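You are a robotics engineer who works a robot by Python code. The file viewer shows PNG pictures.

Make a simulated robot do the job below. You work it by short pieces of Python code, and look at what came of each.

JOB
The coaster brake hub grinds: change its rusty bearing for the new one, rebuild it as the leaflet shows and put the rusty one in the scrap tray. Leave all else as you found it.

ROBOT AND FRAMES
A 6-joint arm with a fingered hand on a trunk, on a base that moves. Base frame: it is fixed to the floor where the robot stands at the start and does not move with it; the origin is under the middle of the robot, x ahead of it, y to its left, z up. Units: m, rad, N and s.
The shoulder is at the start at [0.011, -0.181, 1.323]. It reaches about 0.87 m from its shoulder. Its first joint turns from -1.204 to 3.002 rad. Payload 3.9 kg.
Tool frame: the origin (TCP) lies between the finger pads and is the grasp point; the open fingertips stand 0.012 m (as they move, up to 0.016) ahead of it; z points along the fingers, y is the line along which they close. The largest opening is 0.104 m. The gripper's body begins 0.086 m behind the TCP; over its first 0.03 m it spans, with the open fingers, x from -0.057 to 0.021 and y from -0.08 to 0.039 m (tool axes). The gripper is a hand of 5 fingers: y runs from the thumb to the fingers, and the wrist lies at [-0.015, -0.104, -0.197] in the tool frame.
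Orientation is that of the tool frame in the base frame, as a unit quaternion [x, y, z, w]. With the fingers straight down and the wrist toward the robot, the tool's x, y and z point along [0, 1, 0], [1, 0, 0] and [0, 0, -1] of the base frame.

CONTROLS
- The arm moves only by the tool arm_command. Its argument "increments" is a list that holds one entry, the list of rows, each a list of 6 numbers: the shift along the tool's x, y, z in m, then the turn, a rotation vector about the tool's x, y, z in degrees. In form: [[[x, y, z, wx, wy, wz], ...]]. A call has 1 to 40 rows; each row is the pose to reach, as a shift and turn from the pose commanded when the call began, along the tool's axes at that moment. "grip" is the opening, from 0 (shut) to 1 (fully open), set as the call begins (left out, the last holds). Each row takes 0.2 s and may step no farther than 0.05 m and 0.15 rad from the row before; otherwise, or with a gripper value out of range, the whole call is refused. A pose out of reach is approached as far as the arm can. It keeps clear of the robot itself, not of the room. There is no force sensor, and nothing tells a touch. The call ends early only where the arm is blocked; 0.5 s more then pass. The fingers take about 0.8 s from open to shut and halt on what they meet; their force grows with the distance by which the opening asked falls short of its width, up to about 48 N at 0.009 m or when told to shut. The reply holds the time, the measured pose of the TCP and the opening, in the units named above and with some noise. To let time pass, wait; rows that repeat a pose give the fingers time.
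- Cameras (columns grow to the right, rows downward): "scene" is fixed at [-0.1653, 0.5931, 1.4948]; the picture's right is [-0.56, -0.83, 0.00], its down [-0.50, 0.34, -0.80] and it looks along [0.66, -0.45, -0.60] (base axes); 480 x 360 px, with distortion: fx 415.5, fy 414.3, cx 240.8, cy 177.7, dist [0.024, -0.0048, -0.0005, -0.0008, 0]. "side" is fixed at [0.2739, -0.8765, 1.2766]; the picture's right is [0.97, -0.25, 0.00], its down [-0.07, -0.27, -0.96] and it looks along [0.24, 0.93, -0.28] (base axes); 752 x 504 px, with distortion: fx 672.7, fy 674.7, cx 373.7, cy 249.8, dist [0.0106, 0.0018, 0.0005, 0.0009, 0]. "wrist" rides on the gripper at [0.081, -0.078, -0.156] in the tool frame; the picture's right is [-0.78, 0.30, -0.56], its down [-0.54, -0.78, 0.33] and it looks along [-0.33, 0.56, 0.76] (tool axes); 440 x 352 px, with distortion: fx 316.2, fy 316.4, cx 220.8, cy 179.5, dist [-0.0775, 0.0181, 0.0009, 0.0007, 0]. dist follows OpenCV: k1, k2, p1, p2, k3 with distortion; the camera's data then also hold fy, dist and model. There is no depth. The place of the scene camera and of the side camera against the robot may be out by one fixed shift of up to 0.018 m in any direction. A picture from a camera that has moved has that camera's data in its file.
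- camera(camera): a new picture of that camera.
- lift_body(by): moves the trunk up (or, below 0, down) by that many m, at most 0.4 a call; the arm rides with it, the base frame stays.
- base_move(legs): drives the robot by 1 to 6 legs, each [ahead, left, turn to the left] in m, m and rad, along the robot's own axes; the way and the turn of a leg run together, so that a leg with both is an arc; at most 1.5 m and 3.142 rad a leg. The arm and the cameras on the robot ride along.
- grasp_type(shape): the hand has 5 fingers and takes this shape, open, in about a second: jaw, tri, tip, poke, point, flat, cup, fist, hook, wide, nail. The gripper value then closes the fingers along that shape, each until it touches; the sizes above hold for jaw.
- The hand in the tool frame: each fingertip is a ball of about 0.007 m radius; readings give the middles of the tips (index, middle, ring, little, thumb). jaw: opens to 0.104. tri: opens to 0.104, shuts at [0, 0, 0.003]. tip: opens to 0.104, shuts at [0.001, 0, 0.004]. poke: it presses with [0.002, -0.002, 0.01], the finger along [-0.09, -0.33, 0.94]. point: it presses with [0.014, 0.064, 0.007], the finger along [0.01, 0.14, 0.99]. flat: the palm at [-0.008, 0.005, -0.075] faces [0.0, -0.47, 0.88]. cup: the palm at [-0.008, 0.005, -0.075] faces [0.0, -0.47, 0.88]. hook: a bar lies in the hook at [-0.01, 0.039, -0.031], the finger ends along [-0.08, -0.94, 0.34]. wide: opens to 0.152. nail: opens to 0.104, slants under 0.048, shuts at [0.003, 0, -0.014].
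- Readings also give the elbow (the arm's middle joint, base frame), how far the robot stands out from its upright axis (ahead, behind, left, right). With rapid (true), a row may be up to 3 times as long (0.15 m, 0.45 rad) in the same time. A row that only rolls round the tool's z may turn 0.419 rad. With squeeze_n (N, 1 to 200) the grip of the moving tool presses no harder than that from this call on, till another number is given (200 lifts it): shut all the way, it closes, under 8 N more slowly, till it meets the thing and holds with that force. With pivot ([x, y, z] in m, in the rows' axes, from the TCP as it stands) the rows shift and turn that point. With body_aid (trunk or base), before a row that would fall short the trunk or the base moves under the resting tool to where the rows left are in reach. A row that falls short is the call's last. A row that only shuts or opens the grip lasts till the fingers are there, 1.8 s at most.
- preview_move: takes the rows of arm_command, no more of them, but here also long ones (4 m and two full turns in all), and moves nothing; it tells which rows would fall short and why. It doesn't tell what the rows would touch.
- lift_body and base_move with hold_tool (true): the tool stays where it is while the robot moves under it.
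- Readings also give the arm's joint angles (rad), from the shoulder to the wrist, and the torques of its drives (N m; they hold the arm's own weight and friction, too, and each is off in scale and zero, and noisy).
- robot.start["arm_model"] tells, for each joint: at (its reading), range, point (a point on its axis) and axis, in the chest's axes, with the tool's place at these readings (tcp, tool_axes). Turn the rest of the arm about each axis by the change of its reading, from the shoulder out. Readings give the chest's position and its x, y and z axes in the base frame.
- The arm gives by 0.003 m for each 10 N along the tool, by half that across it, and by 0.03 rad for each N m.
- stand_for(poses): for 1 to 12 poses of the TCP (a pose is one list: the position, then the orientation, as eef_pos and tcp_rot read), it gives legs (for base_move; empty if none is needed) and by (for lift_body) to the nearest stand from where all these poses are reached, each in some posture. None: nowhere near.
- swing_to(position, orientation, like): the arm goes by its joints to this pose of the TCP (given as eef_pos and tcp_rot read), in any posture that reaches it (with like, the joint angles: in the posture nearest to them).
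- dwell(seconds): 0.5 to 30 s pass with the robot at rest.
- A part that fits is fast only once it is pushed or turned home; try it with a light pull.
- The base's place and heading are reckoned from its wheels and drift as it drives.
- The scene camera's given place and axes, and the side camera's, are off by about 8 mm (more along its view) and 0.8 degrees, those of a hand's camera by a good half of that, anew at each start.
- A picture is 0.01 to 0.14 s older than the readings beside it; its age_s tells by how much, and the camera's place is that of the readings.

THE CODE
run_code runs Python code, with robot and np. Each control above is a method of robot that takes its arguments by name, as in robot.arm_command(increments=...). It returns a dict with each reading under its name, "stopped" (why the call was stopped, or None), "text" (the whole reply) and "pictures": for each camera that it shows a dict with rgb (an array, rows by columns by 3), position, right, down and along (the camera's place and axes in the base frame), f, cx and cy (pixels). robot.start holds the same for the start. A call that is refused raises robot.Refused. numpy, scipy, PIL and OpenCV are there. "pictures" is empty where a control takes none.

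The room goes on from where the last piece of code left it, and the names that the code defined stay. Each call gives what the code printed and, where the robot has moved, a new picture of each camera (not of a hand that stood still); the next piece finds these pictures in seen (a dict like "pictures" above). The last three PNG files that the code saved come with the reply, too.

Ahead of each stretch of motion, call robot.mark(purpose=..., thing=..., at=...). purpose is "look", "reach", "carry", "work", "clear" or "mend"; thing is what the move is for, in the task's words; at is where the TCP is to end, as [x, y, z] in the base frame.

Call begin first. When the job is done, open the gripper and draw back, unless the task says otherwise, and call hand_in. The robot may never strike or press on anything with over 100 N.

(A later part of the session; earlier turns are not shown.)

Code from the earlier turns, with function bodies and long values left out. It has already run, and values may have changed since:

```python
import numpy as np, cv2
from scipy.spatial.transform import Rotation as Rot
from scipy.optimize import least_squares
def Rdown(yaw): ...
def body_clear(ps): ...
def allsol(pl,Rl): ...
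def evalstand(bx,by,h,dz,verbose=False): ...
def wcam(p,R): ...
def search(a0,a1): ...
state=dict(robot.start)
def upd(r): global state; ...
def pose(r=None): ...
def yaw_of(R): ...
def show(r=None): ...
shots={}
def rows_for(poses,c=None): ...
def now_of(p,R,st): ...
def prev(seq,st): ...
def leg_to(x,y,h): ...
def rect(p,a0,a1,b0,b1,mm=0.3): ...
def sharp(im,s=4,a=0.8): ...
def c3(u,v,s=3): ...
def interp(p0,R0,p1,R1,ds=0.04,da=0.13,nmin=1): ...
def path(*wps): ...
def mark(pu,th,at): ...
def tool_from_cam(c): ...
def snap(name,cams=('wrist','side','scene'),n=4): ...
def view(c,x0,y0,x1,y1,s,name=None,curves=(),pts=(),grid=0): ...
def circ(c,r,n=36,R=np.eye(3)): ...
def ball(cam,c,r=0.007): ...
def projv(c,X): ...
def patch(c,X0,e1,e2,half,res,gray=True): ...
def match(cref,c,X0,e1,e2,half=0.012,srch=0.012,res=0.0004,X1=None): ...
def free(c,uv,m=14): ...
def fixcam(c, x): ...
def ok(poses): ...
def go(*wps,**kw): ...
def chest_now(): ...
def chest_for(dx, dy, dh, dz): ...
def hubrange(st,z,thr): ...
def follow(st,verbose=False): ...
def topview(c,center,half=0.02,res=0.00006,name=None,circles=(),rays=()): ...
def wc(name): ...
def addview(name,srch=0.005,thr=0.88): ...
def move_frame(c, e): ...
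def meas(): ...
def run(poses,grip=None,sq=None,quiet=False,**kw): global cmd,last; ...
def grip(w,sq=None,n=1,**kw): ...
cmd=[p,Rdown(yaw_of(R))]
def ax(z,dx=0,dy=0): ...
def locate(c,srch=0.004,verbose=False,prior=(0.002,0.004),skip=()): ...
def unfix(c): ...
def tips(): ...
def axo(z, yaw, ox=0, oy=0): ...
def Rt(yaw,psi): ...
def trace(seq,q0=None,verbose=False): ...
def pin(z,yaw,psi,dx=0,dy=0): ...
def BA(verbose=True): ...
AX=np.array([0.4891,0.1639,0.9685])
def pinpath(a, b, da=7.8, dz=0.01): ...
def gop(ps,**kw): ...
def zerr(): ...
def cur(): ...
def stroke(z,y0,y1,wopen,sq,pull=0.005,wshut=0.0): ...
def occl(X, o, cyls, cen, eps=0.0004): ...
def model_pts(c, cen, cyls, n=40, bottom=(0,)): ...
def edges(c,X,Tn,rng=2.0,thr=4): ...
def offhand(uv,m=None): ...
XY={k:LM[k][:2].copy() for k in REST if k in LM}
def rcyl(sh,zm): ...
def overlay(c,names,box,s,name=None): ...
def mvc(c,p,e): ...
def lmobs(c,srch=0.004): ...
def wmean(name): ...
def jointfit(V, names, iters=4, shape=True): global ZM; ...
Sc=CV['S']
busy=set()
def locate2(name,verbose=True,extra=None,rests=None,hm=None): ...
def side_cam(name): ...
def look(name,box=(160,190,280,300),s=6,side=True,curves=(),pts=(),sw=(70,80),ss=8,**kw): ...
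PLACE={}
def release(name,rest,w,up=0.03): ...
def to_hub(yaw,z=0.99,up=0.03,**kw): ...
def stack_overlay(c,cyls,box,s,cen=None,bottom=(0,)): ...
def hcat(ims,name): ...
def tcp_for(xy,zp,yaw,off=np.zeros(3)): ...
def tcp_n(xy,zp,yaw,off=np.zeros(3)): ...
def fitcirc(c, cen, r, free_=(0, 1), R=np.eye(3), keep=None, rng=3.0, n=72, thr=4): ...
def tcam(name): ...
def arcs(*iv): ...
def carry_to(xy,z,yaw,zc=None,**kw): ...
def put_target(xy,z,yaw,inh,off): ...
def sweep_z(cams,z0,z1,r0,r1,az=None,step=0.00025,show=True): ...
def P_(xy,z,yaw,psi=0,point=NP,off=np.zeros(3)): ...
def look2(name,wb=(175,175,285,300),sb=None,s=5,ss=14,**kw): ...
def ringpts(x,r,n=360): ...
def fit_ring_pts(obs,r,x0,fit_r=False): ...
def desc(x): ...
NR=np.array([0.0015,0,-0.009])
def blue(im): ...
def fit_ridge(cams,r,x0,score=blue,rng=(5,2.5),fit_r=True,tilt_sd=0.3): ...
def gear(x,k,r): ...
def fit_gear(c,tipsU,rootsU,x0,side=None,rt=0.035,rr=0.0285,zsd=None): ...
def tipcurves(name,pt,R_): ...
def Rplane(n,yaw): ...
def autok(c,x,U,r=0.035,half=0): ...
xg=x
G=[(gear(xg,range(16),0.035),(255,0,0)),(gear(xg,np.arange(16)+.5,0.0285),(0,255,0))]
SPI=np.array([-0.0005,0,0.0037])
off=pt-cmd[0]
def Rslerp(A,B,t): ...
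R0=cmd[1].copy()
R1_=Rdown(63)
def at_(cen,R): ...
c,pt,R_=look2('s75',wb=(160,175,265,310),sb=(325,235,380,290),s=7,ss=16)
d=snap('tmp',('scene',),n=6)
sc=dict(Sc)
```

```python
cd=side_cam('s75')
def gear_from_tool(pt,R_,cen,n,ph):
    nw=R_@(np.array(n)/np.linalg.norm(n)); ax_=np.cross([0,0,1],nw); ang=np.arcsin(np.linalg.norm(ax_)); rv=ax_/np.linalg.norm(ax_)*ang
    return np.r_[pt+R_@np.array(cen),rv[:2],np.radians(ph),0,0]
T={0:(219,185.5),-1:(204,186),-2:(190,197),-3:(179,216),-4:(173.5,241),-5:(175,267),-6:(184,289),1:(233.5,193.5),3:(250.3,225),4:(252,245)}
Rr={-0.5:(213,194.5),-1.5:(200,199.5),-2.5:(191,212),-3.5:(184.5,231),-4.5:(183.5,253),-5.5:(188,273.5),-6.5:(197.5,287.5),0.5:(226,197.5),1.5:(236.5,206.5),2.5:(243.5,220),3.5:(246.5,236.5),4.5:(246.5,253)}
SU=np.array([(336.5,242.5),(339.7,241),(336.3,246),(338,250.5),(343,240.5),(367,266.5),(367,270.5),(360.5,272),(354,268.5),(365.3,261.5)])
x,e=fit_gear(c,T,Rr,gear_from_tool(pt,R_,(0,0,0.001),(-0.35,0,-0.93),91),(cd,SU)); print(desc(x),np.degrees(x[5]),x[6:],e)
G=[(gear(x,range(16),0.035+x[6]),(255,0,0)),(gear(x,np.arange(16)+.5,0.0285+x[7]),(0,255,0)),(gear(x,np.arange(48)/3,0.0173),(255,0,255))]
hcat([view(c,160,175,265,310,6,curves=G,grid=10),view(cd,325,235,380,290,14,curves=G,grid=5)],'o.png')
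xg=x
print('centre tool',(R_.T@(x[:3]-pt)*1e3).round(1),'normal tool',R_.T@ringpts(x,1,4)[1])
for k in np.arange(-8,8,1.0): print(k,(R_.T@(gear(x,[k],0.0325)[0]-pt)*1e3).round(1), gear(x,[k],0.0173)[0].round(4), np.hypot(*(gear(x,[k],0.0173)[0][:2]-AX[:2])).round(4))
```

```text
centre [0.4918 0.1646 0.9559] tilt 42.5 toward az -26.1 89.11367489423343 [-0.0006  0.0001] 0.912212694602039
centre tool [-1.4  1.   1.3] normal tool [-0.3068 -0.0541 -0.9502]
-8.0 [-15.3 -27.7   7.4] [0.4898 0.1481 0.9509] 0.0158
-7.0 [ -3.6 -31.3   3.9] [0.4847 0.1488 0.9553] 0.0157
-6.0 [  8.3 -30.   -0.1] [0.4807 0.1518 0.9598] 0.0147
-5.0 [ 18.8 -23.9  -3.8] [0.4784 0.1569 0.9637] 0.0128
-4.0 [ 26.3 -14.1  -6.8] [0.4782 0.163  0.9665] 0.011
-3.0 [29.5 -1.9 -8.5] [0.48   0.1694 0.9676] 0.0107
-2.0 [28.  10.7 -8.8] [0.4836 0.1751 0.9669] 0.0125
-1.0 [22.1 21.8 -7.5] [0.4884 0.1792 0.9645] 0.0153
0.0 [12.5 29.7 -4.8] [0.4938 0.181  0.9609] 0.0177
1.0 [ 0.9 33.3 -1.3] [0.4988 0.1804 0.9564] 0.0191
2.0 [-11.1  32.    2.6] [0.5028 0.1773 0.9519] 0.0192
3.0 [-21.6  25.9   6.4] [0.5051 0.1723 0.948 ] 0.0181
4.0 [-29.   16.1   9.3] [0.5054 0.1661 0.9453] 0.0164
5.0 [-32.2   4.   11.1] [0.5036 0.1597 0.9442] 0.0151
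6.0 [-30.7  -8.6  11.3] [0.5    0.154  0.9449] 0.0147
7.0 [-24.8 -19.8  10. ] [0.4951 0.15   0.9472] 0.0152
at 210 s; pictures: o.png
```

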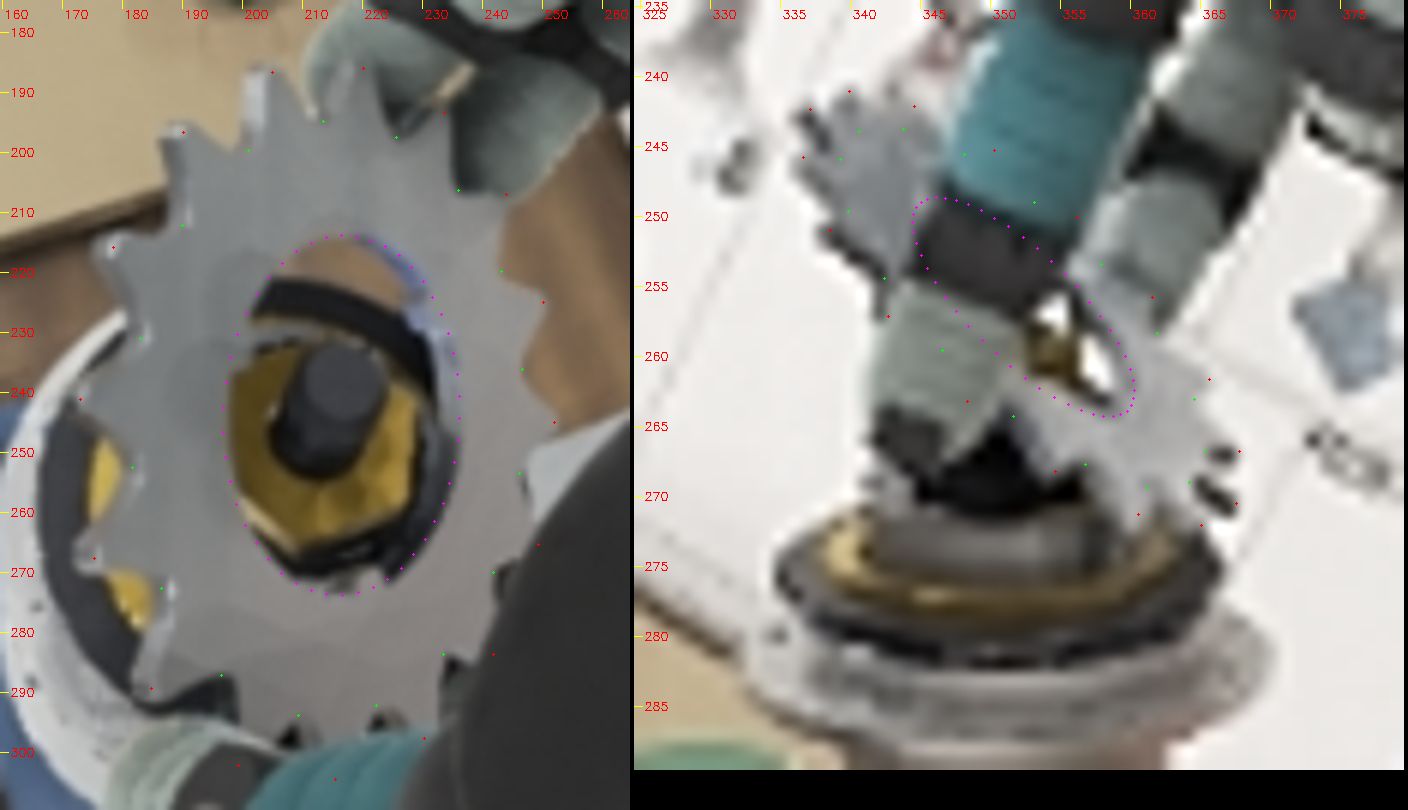

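```python
def level_R(Rh,n):
    a=np.cross(n,[0,0,1.]); s=np.linalg.norm(a); return Rot.from_rotvec(a/s*np.arctan2(s,n[2])).as_matrix()@Rh
n_=ringpts(xg,1,4)[1]; SPI=R_.T@(xg[:3]-0.0013*n_-pt); off=pt-cmd[0]
R0=cmd[1].copy(); R1_=level_R(R0,n_); print(SPI,yaw_of(R1_),R1_[:,2])
gop([at_((0.4925,0.1637,0.9565),R0),at_((0.4925,0.1635,0.958),Rslerp(R0,R1_,0.15)),at_((0.492,0.1635,0.959),Rslerp(R0,R1_,0.3))]+[at_((0.4891+0.003*(1-t),0.1639,0.960),Rslerp(R0,R1_,t)) for t in (0.45,0.6,0.75,0.9,1.0)])
c,pt,R_=look2('s76',wb=(160,175,265,310),sb=(325,235,380,290),s=6,ss=14); tips()
```

```text
[-0.001   0.0011  0.0025] 61.139156225220695 [ 0.2498 -0.1934 -0.9488]
t211.9 [0.4871 0.1637 0.9624] yaw 61.6 err [ 0.3  0.4 -0. ] [0.04 0.34 0.42] w61.1 I [ 8.8 37.3  4.5] T [  0.5 -38.8   2.3] 
s76 true [0.4874 0.1633 0.9627] yaw 61.64 -cmd [0.6 0.  0.3] sd [0.22 0.16 0.2 ] 26 4
tips [[8.8, 37.3, 4.5], [-9.0, 40.5, 3.9], [0.5, -38.8, 2.3]] tau [18.53, -0.94, -0.24, 5.47, -0.53, 0.88, 0.05]
at 212 s; pictures: scene, wrist, side, s76.png
```

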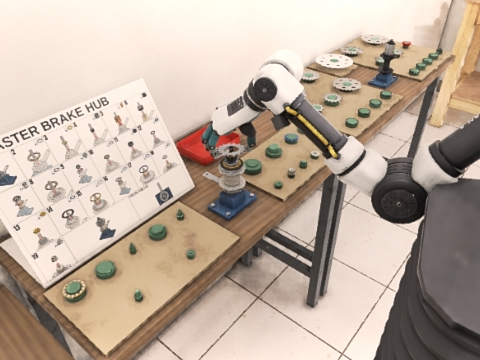

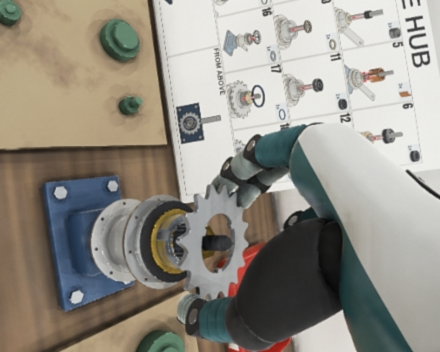

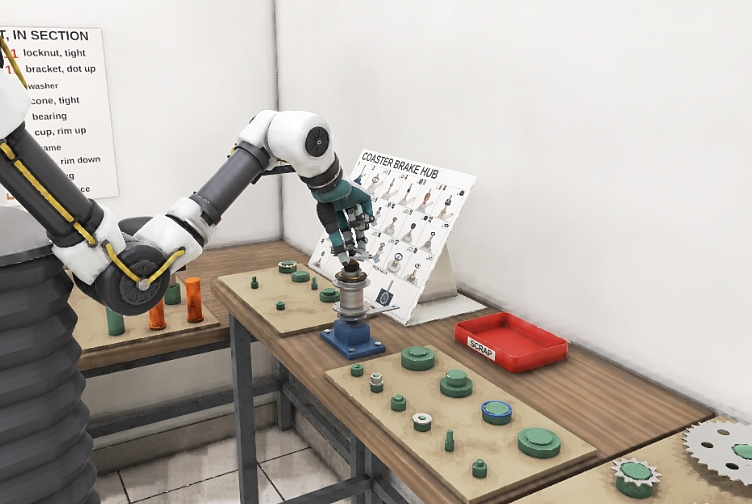

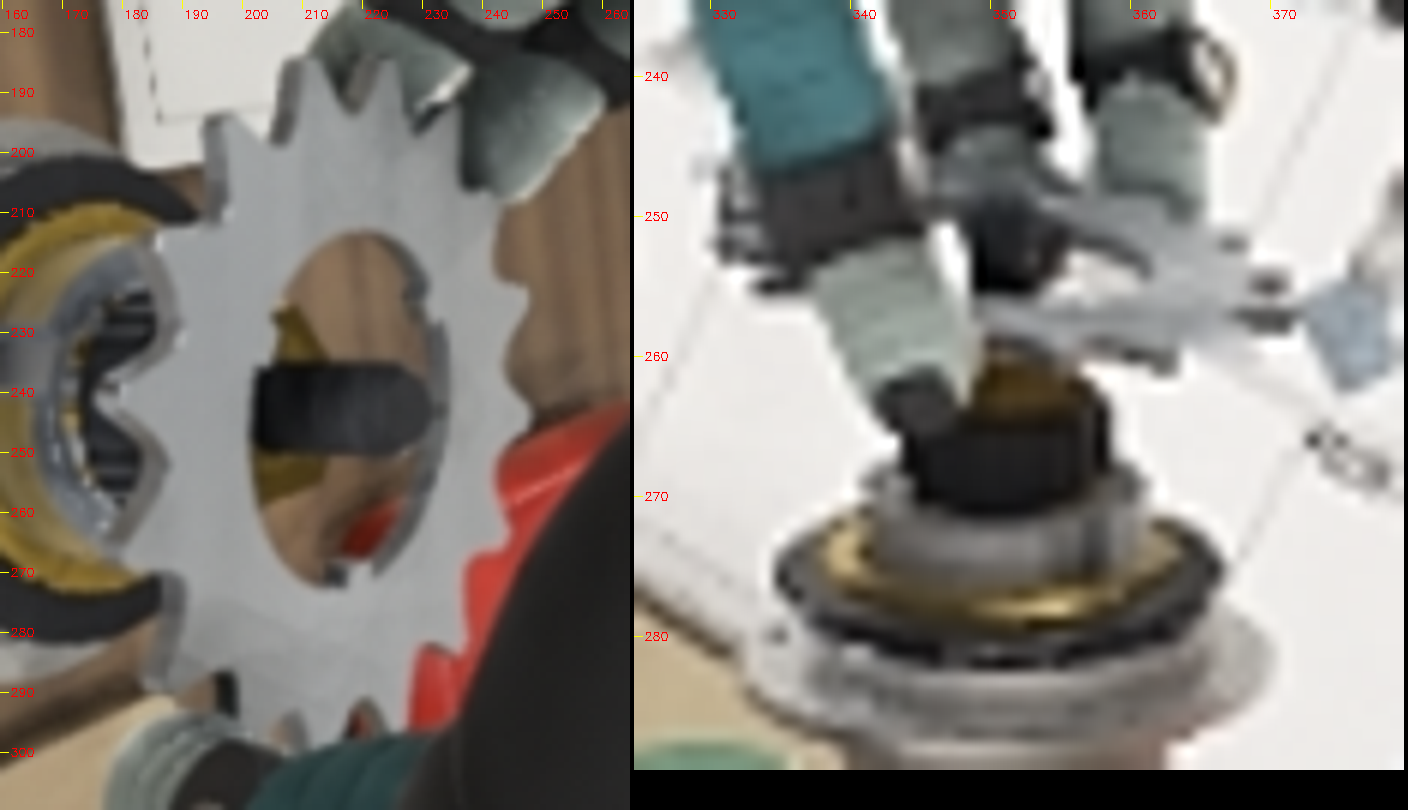

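```python
cd=side_cam('s76')
T={0:(225.5,184.5),-1:(211.5,184),-2:(198,194),-3:(187,213),-4:(179.5,239),-5:(180,267),-6:(186.5,289.5),1:(236,191),3:(247.5,223),4:(248,243.5),5:(244.5,265)}
Rr={-0.5:(219,193.5),-1.5:(207.5,198.5),-2.5:(197.5,211),-3.5:(190,230),-4.5:(188,252),-5.5:(190.5,272),-6.5:(198,287),0.5:(229.5,196.5),1.5:(237,205.5),2.5:(242,219),3.5:(243.5,234),4.5:(242.5,252),5.5:(237.5,269.5),6.5:(229.5,282.5),7.5:(220.5,291.5)}
SU=np.array([(330.5,251.5),(333,254.5),(331,248.5),(368,251.5),(371,254.5),(371.5,257),(363,260.3),(362,248.5)])
x,e=fit_gear(c,T,Rr,gear_from_tool(pt,R_,(0,0,0.001),(-0.45,0,-0.9),85),(cd,SU)); print(desc(x),np.degrees(x[5]),x[6:],e)
G=[(gear(x,range(16),0.035+x[6]),(255,0,0)),(gear(x,np.arange(16)+.5,0.0285+x[7]),(0,255,0)),(gear(x,np.arange(48)/3,0.0173),(255,0,255))]
hcat([view(c,160,175,265,310,6,curves=G,grid=10),view(cd,325,235,380,290,14,curves=G,grid=5)],'o.png')
xg=x
print('centre tool',(R_.T@(x[:3]-pt)*1e3).round(1),'normal tool',R_.T@ringpts(x,1,4)[1])
for k in [-8,-7.5,-7,-6.5,0,0.5,1,1.5,2,2.5]: print(k,(R_.T@(gear(x,[k],0.0325)[0]-pt)*1e3).round(1))
```

```text
centre [0.4894 0.1639 0.9628] tilt 8.6 toward az -30.7 88.84652870592865 [0.     0.0002] 0.6585890117079098
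centre tool [-1.5  1.5  0.3] normal tool [-0.4461 -0.0585 -0.8931]
-8 [-14.2 -27.3   8.5]
-7.5 [ -8.9 -29.7   6. ]
-7 [ -3.3 -30.9   3.3]
-6.5 [  2.4 -30.8   0.5]
0 [11.3 30.2 -8. ]
0.5 [ 5.9 32.6 -5.4]
1 [ 0.3 33.8 -2.7]
1.5 [-5.4 33.7  0.1]
2 [-10.9  32.4   3. ]
2.5 [-16.1  29.9   5.7]
at 212 s; pictures: o.png
```

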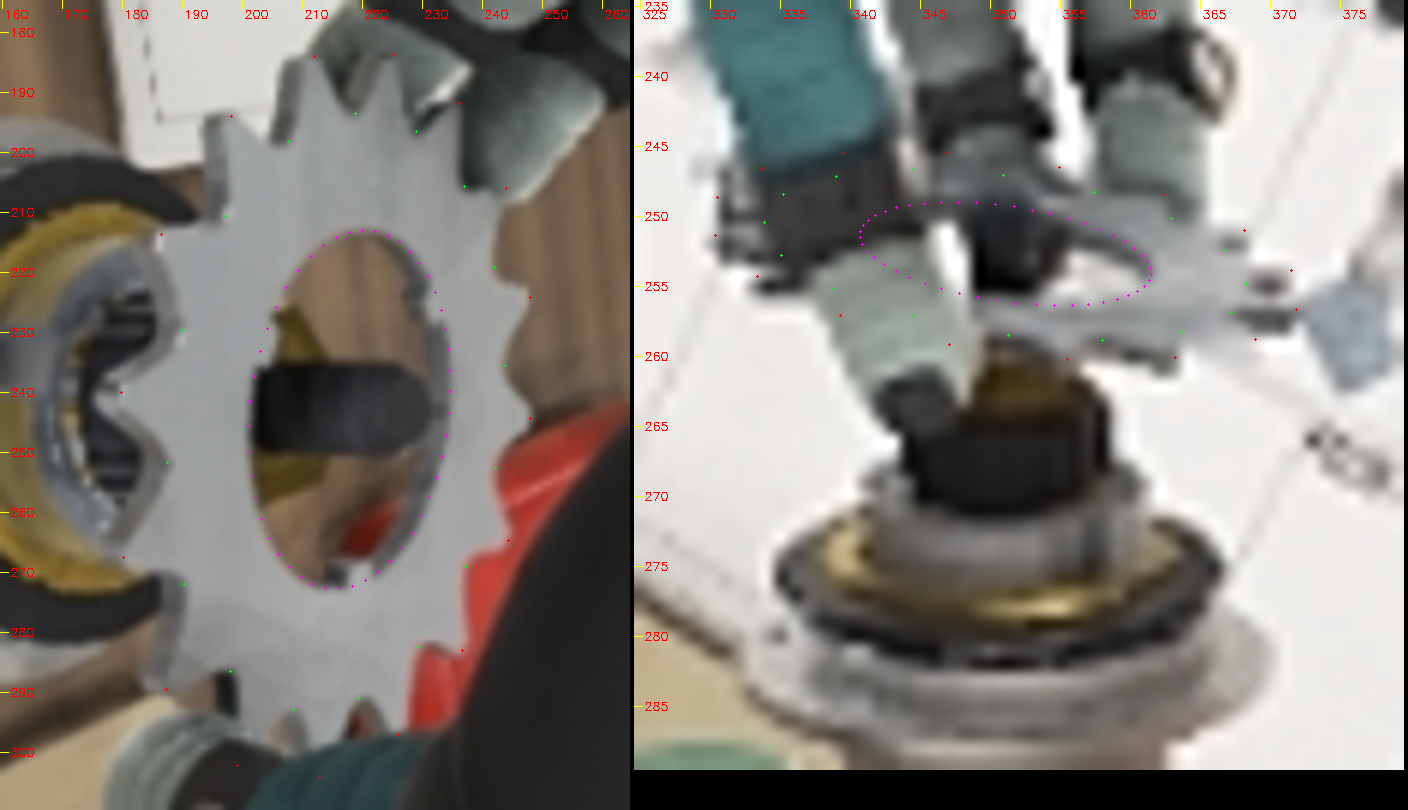

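```python
n_=ringpts(xg,1,4)[1]; SPI=R_.T@(xg[:3]-0.0013*n_-pt); off=pt-cmd[0]
R0=cmd[1].copy(); R1_=level_R(R0,n_)
mark('carry','sprocket',at_(np.r_[XY['R1'],0.829],R1_)[0])
ps=path((*at_((0.4891,0.1639,0.984),R1_),0.011,0.08),(*at_((0.525,0.108,0.98),R1_),0.025),(*at_((0.555,0.064,0.92),R1_),0.04),(*at_(np.r_[XY['R1'],0.845],R1_),0.03))
gop(ps)
c,pt,R_=look2('s77',wb=(160,175,265,310),s=6,ss=14); tips()
```

```text
t214.8 [0.5674 0.0468 0.8459] yaw 61.1 err [1.9 1.6 0.2] [ 0.17 -0.    0.37] w61.6 I [ 8.8 37.3  4.5] T [  0.5 -38.8   2.3] 
s77 true [0.5676 0.0469 0.8455] yaw 61.25 -cmd [ 2.1  1.6 -0.2] sd [0.12 0.11 0.21] 2 3
tips [[8.8, 37.3, 4.5], [-9.0, 40.5, 3.9], [0.5, -38.8, 2.3]] tau [15.89, 3.57, 0.05, 6.4, -0.78, 1.01, 0.03]
at 215 s; pictures: scene, wrist, side, s77.png
```

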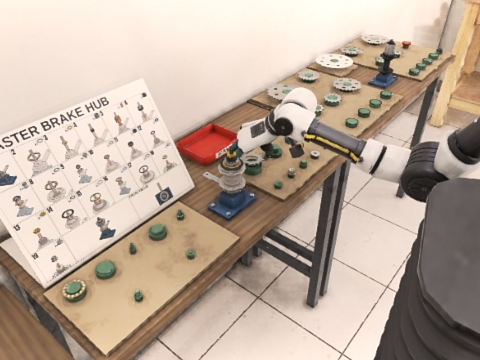

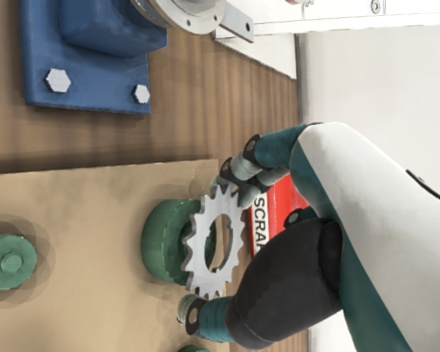

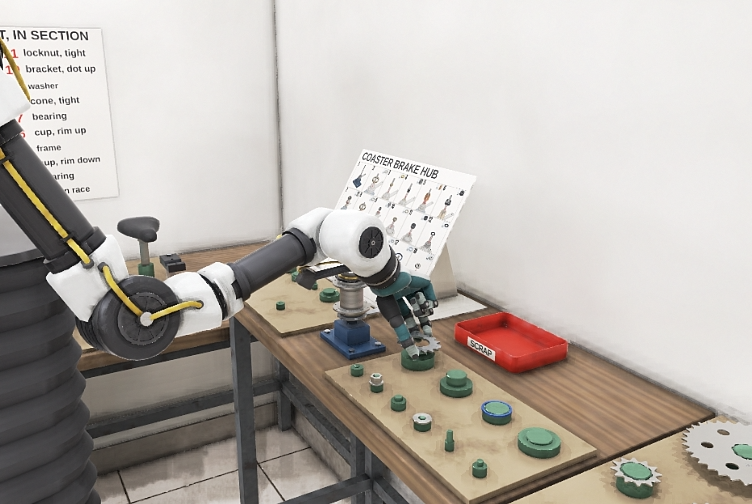

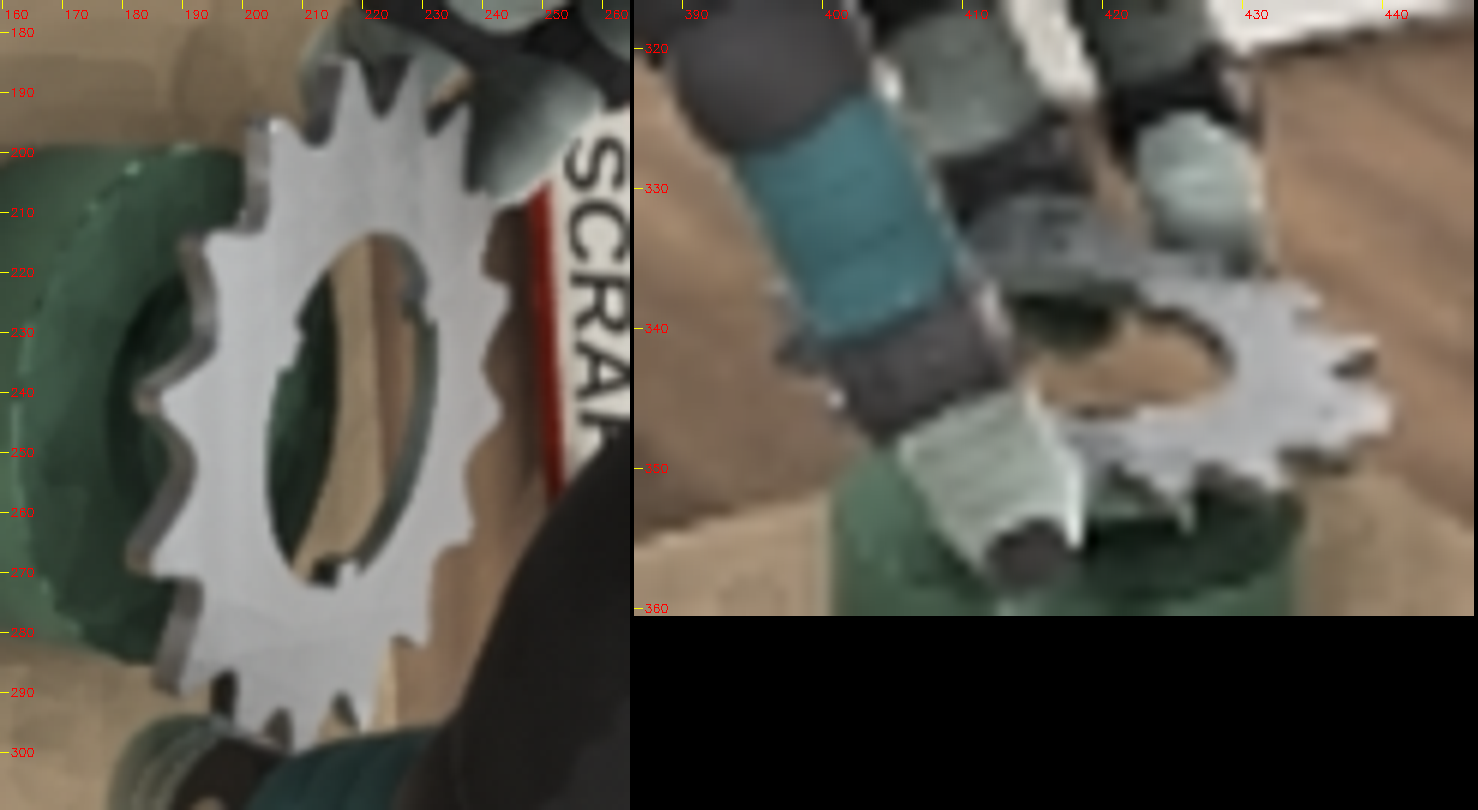

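```python
cd=side_cam('s77')
T={0:(229,184.5),-1:(217.5,184.5),-2:(205,194),-3:(194.5,213.5),-4:(186.5,240),-5:(184.5,267),-6:(189.5,290),1:(238,191.5),3:(245,222),4:(243.3,242.5),5:(238.3,264),6:(230,282)}
Rr={-0.5:(223.5,194.5),-1.5:(213.5,199),-2.5:(204,212.5),-3.5:(196,230),-4.5:(192.5,252),-5.5:(193,272),-6.5:(198.5,287),0.5:(231.5,196.5),1.5:(237.5,206),2.5:(240,218.5),3.5:(240,234),4.5:(237.5,251),5.5:(232,268),6.5:(224.5,281.5),7.5:(216.5,290)}
SU=np.array([(435.5,338),(439.3,341.3),(440.5,346),(438,349),(432.5,351),(425.5,353),(397,341.5),(397,337)])
x,e=fit_gear(c,T,Rr,gear_from_tool(pt,R_,(0,0,0.001),(-0.52,0,-0.85),89),(cd,SU)); print(desc(x),np.degrees(x[5]),x[6:],e)
print('centre tool',(R_.T@(x[:3]-pt)*1e3).round(1),'normal tool',R_.T@ringpts(x,1,4)[1]); xg=x
n_=ringpts(xg,1,4)[1]; SPI=R_.T@(xg[:3]-0.0013*n_-pt); off=pt-cmd[0]
R0=cmd[1].copy(); R1_=level_R(R0,n_)
assert e<1.2
gop(path((*at_(np.r_[XY['R1'],0.835],R1_),0.006,0.07),(*at_(np.r_[XY['R1'],0.8285],R1_),0.0035)))
c,pt,R_=look2('s78',wb=(160,175,265,310),s=6,ss=14); tips()
```

```text
centre [0.5698 0.0475 0.8458] tilt 7.4 toward az -35.1 88.47716911318425 [0.0001 0.0001] 0.7983956142915358
centre tool [-1.7  1.6  0.3] normal tool [-0.5591 -0.0683 -0.8263]
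t216.2 [0.5634 0.0445 0.8302] yaw 60.7 err [-0.5  0.9  0.7] [0.29 0.15 0.47] w61.6 I [ 8.8 37.3  4.5] T [  0.5 -38.8   2.3] 
s78 true [0.5648 0.0451 0.8296] yaw 60.67 -cmd [1.  1.5 0.2] sd [0.12 0.12 0.2 ] 2 2
tips [[8.8, 37.3, 4.5], [-9.0, 40.5, 3.9], [0.5, -38.8, 2.3]] tau [15.22, 3.9, -0.13, 5.98, -0.76, 0.99, 0.04]
at 216 s; pictures: scene, wrist, side, s78.png
```

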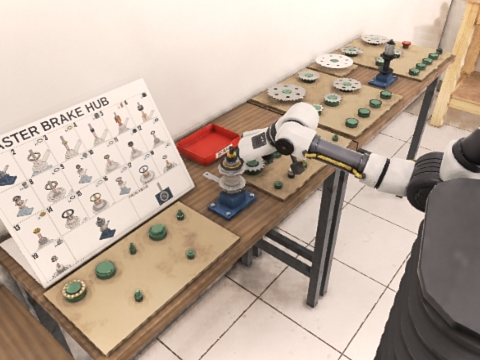

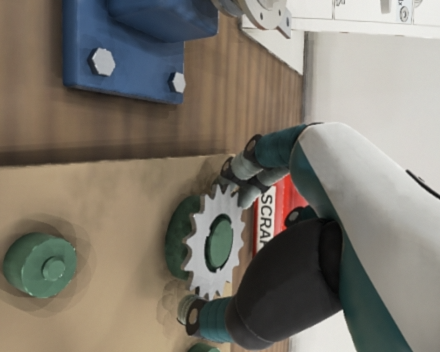

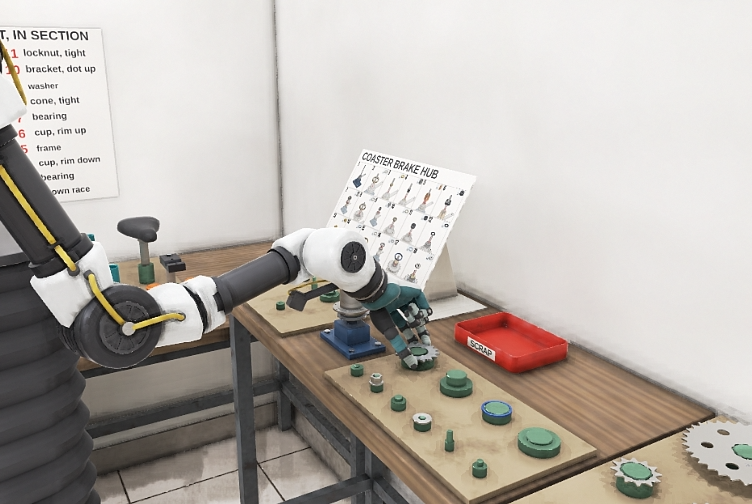

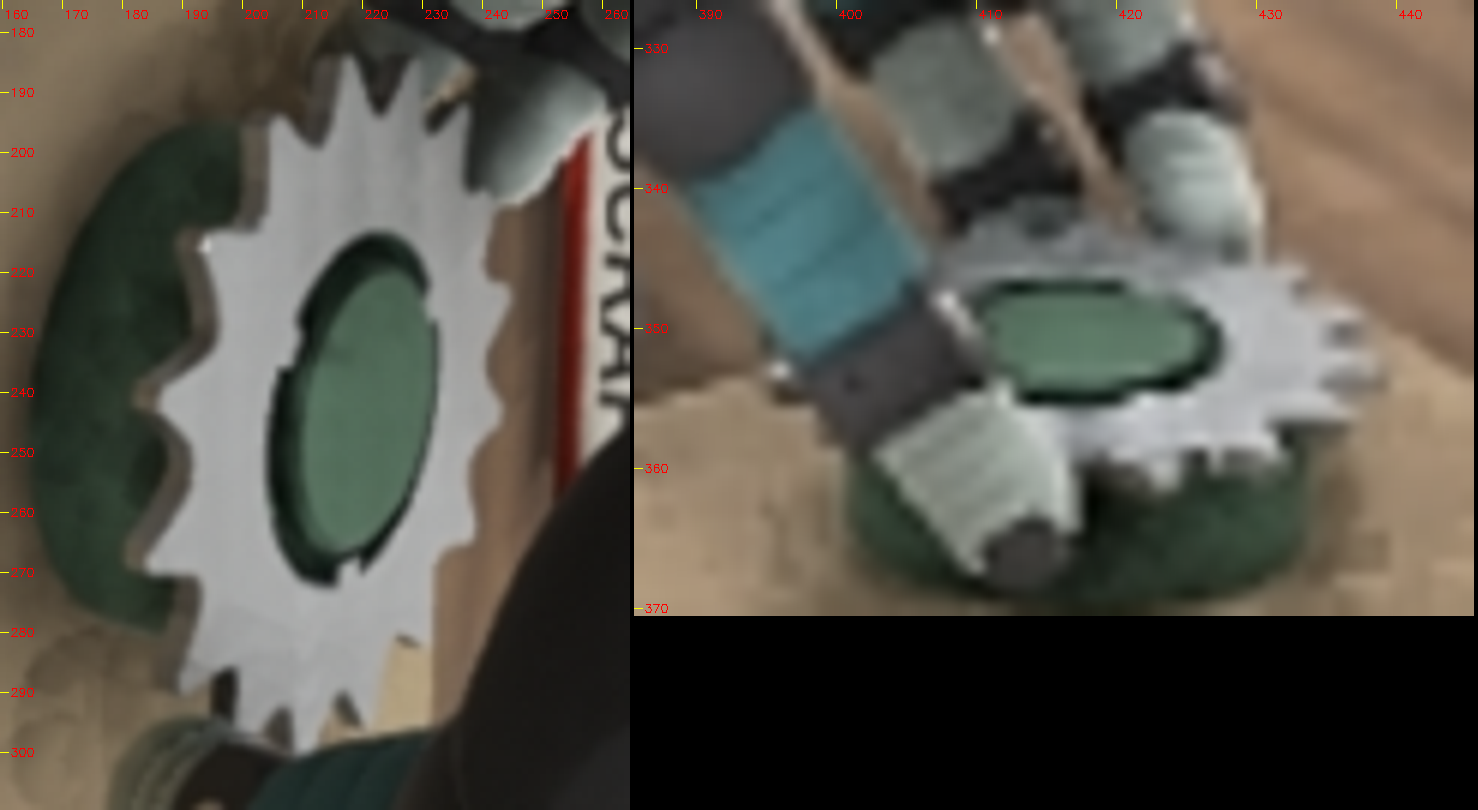

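```python
c76,p76,R76=locate2('s76',verbose=False); cd=side_cam('s76')
hcat([view(c76,85,185,200,300,8,grid=10),view(cd,325,255,378,325,13,grid=5)],'o.png')
```

```text
at 216 s; pictures: o.png
```

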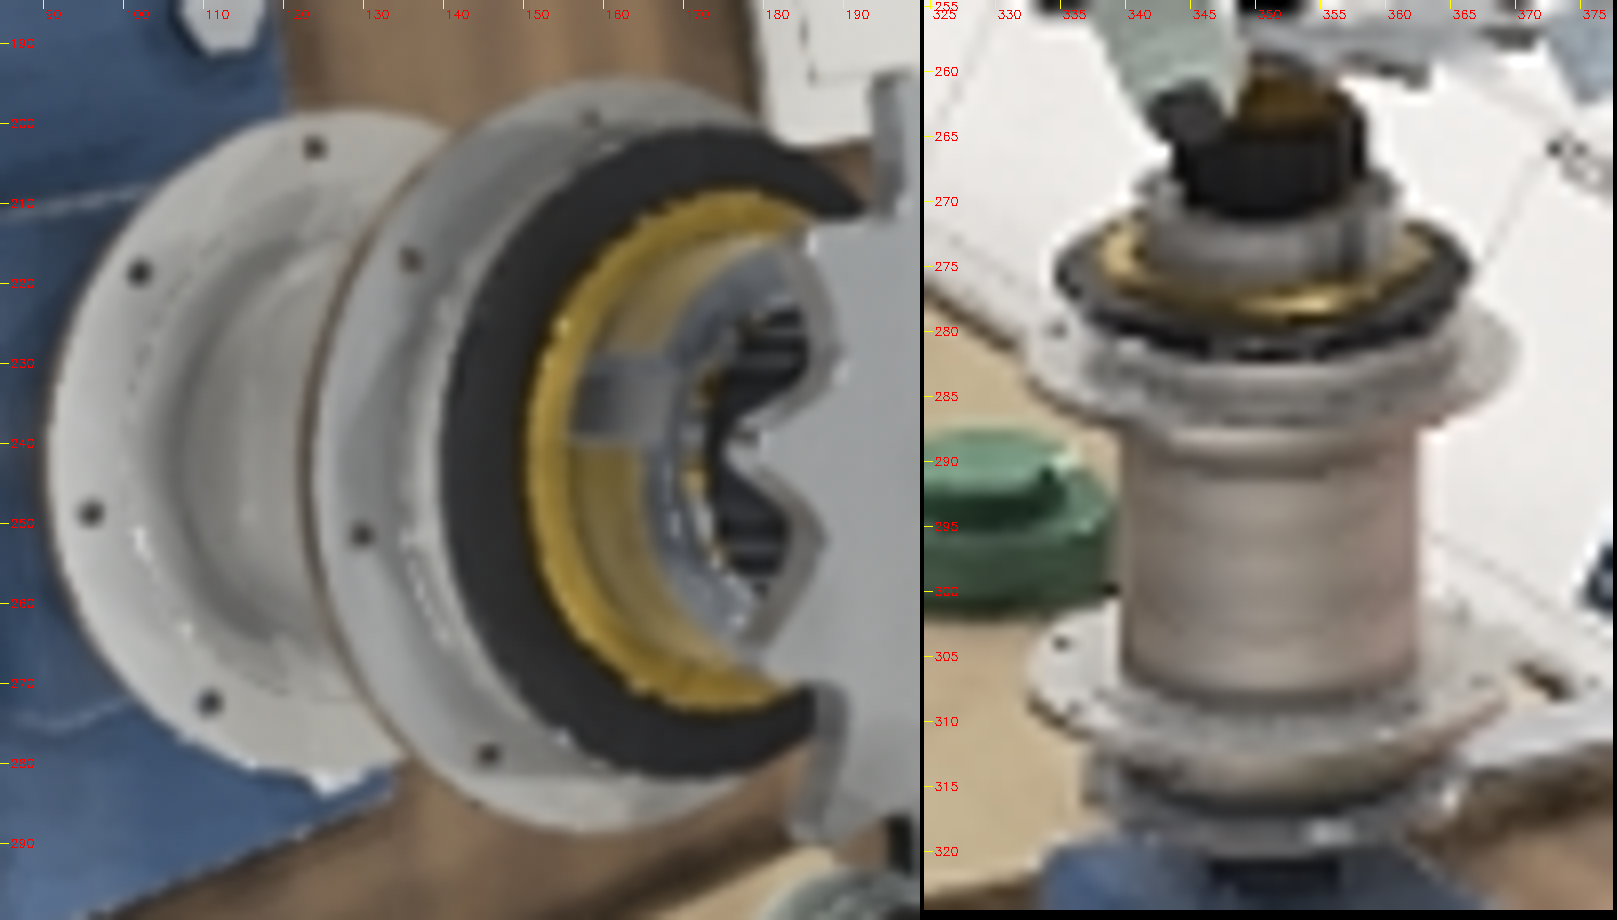

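```python
def fit_zr(obs,z0,r0,cen=None,free_xy=False):
    cen=AX[:2] if cen is None else np.array(cen)
    def f(x):
        X=circ(np.r_[cen+x[2:4],x[0]],x[1],720); out=[]
        for c,U in obs:
            uv=projv(c,X); ctr=projv(c,np.r_[cen+x[2:4],x[0]][None])[0]
            for u in np.array(U,float):
                i=np.linalg.norm(uv-u,axis=1).argmin(); t=uv[(i+1)%720]-uv[i-1]; t/=np.linalg.norm(t); out.append((uv[i]-u)@np.array([-t[1],t[0]]))
        return np.r_[np.array(out)/0.4,x[2:4]/(0.002 if free_xy else 0.0002)]
    s=least_squares(f,[z0,r0,0,0],x_scale=1e-3,diff_step=None); return s.x.round(4),np.abs(s.fun).max().round(1)
E={'flange':([(123.5,245),(127,225),(137,206),(150,196.5),(162,194),(135,277),(148,287),(158,288.5)],0.914,0.031),
'cap':([(139.5,240),(142,225),(150,211),(162,202.5),(175,200.5),(142,256),(150,272),(162,281),(172,282)],0.923,0.026),
'spacer':([(150.3,241),(153,226),(160,215),(170,209.3),(177,208.3),(153,256),(160,267),(170,273),(176,273.5)],0.925,0.021),
'spacer in':([(155.5,241),(158,228),(165,218),(175,213),(158,254),(166,265),(175,268.5)],0.926,0.0175),
'driver top':([(164.5,243),(167,226),(174,216.5),(181,213),(167,255),(174,265)],0.933,0.017),
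'low flange':([(90.5,240),(94,222),(105,207),(120,199),(130,198),(94,258),(104,273),(115,280)],0.87,0.031)}
G=[]
for k,(U,z0,r0) in E.items():
    x,e=fit_zr([(c76,U)],z0,r0); print(k,x,e); G.append((circ(np.r_[AX[:2],x[0]],x[1],60),(255,0,0)))
hcat([view(c76,85,185,200,300,7,curves=G,grid=10),view(cd,325,255,378,325,13,curves=G,grid=5)],'o.png')
```

```text
flange [ 0.9129  0.0321 -0.      0.0001] 1.0
cap [ 0.9224  0.0269 -0.      0.0003] 1.9
spacer [ 0.9255  0.0213 -0.      0.0004] 2.0
spacer in [ 0.9266  0.018  -0.      0.0004] 1.9
driver top [ 0.9351  0.0181 -0.      0.0005] 2.7
low flange [ 0.8695  0.032  -0.      0.0004] 1.8
at 216 s; pictures: o.png
```

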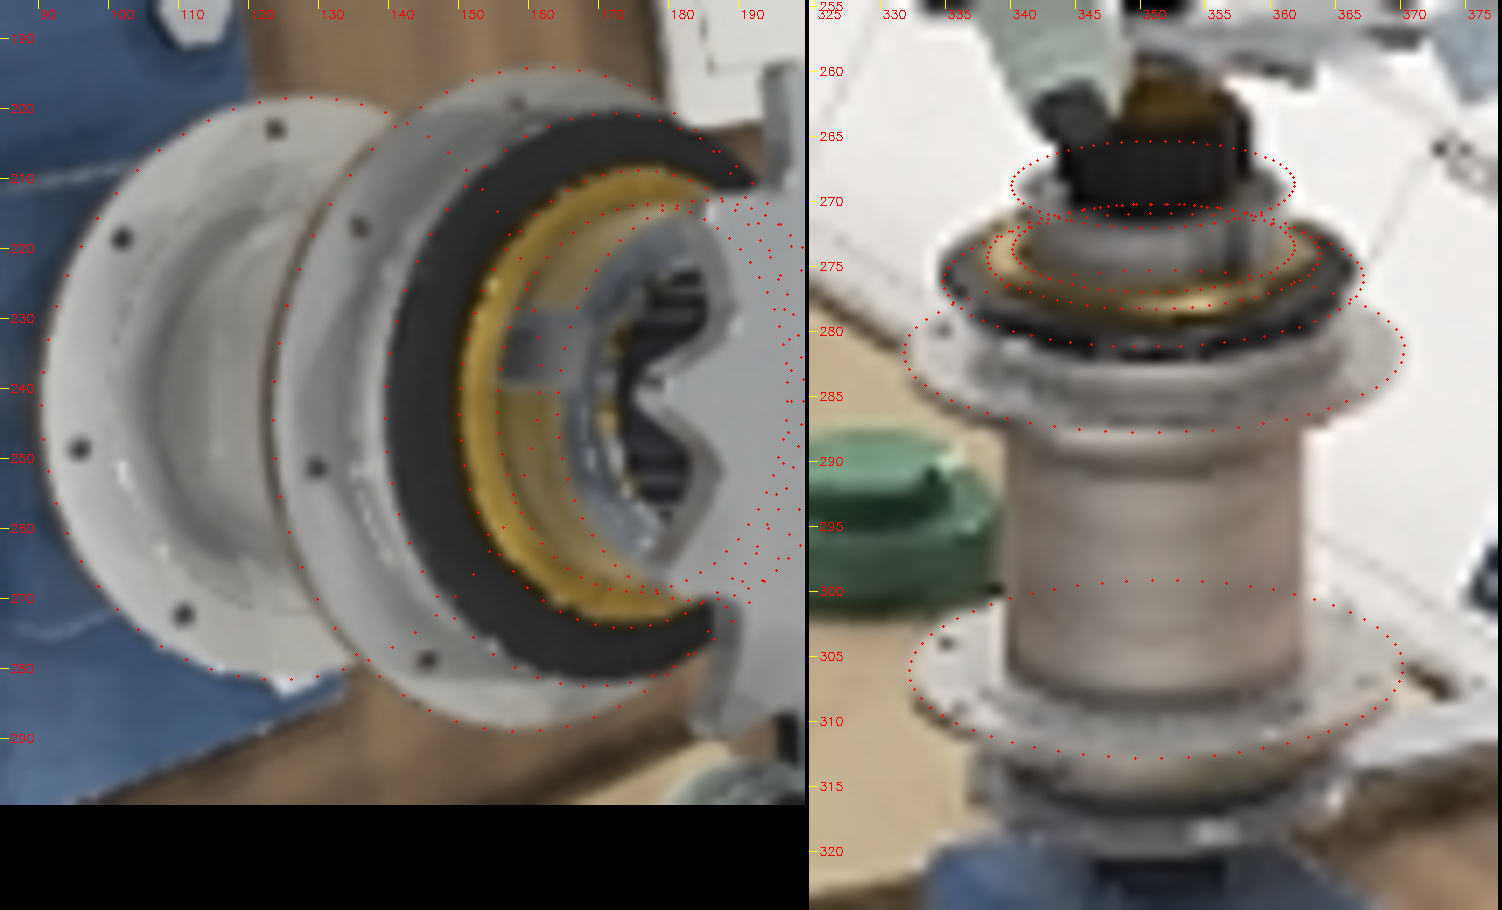

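```python
PLACE['sprocket']=dict(rest='R1',cmd=[cmd[0].copy(),cmd[1].copy()]); busy.add('R1')
mark('clear','sprocket',cmd[0]+[0,0,0.03]); grip(0.078,200)
R0=cmd[1].copy(); Rh=Rt(25,8)
hov=P_(AX,0.9232,25,8,NR)[0]+[0,0,0.066]
mark('reach','dust cap',P_(AX,0.9232,25,8,NR)[0])
go((cmd[0]+[0,0,0.025],Rslerp(R0,Rh,0.1),0.013,0.1),(np.r_[0.555,0.062,0.93],Rslerp(R0,Rh,0.5),0.035,0.14),(np.r_[0.53,0.10,0.98],Rslerp(R0,Rh,0.85),0.035,0.14),(hov,Rh,0.035,0.14))
upd(robot.grasp_type(shape='nail'))
go((hov-[0,0,0.022],Rh,0.012),grip=0.055,sq=200)
c,pt,R_=look2('s79',wb=(140,170,290,320),sb=(325,235,380,295),s=5,ss=13); tips()
```

```text
t217.3 [0.5632 0.044  0.8302] yaw 60.7 err [-0.6  0.4  0.7] [0.26 0.19 0.45] w78.7 I [ 9.4 46.4  4.2] T [ -0.3 -46.8   2.9] 
t220.0 [0.4911 0.164  0.9795] yaw 25.1 err [ 1.9  0.3 -0.6] [0.05 0.16 0.07] w78.9 I [ 9.4 46.4  4.2] T [ -0.3 -46.8   2.9] 
t221.9 [0.4898 0.165  0.9581] yaw 25.1 err [0.6 1.3 0. ] [-0.09  0.24  0.13] w63.0 I [-0.3 34.5 -8.4] T [ -0.1 -42.8   1.8] 
s79 true [0.49   0.1641 0.958 ] yaw 25.23 -cmd [ 0.8  0.4 -0.1] sd [0.24 0.17 0.28] 20 2
tips [[-0.3, 34.5, -8.4], [-8.5, -4.3, -47.6], [-0.1, -42.8, 1.8]] tau [17.65, 0.93, -0.16, 5.36, -0.54, 1.05, 0.02]
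at 222 s; pictures: scene, wrist, side, s79.png
```

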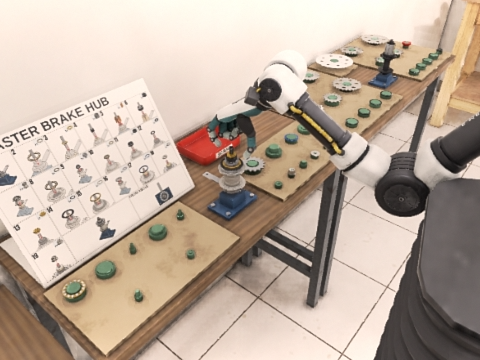

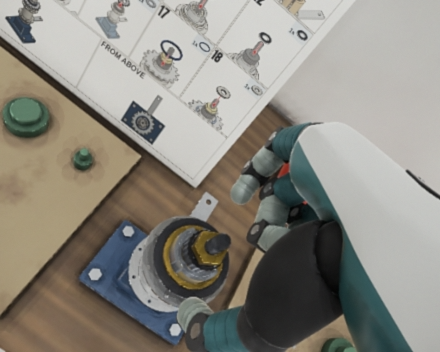

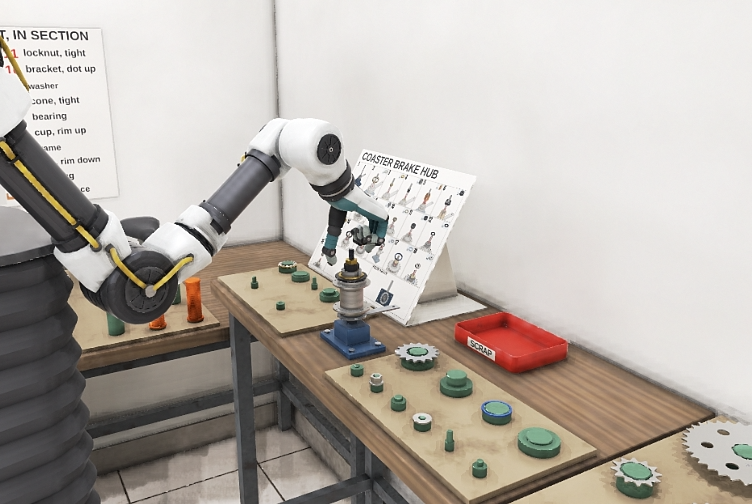

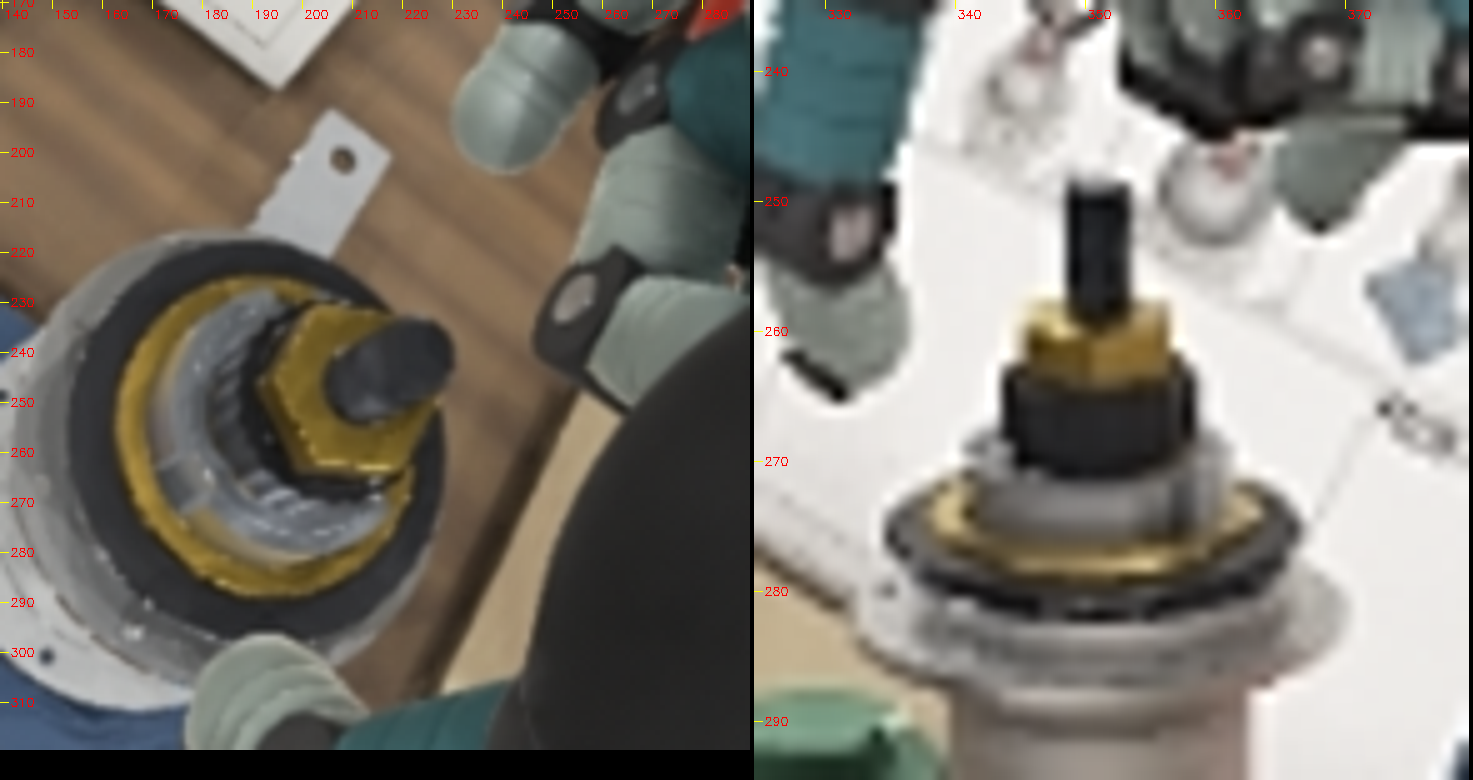

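```python
upd(robot.dwell(seconds=0.5)); tips(); print(state['gripper_width'])
c,pt,R_=look2('s80',wb=(140,170,290,340),sb=(320,235,385,295),s=5,ss=13)
```

```text
tips [[-0.2, 31.9, -9.3], [-8.6, -4.1, -48.4], [0.3, -33.3, -7.1]] tau [17.5, 0.74, -0.14, 5.48, -0.56, 0.95, 0.01]
0.0564
s80 true [0.4897 0.1641 0.9583] yaw 25.14 -cmd [0.5 0.4 0.2] sd [0.26 0.2  0.32] 20 2
at 222 s; pictures: scene, wrist, side, s80.png
```

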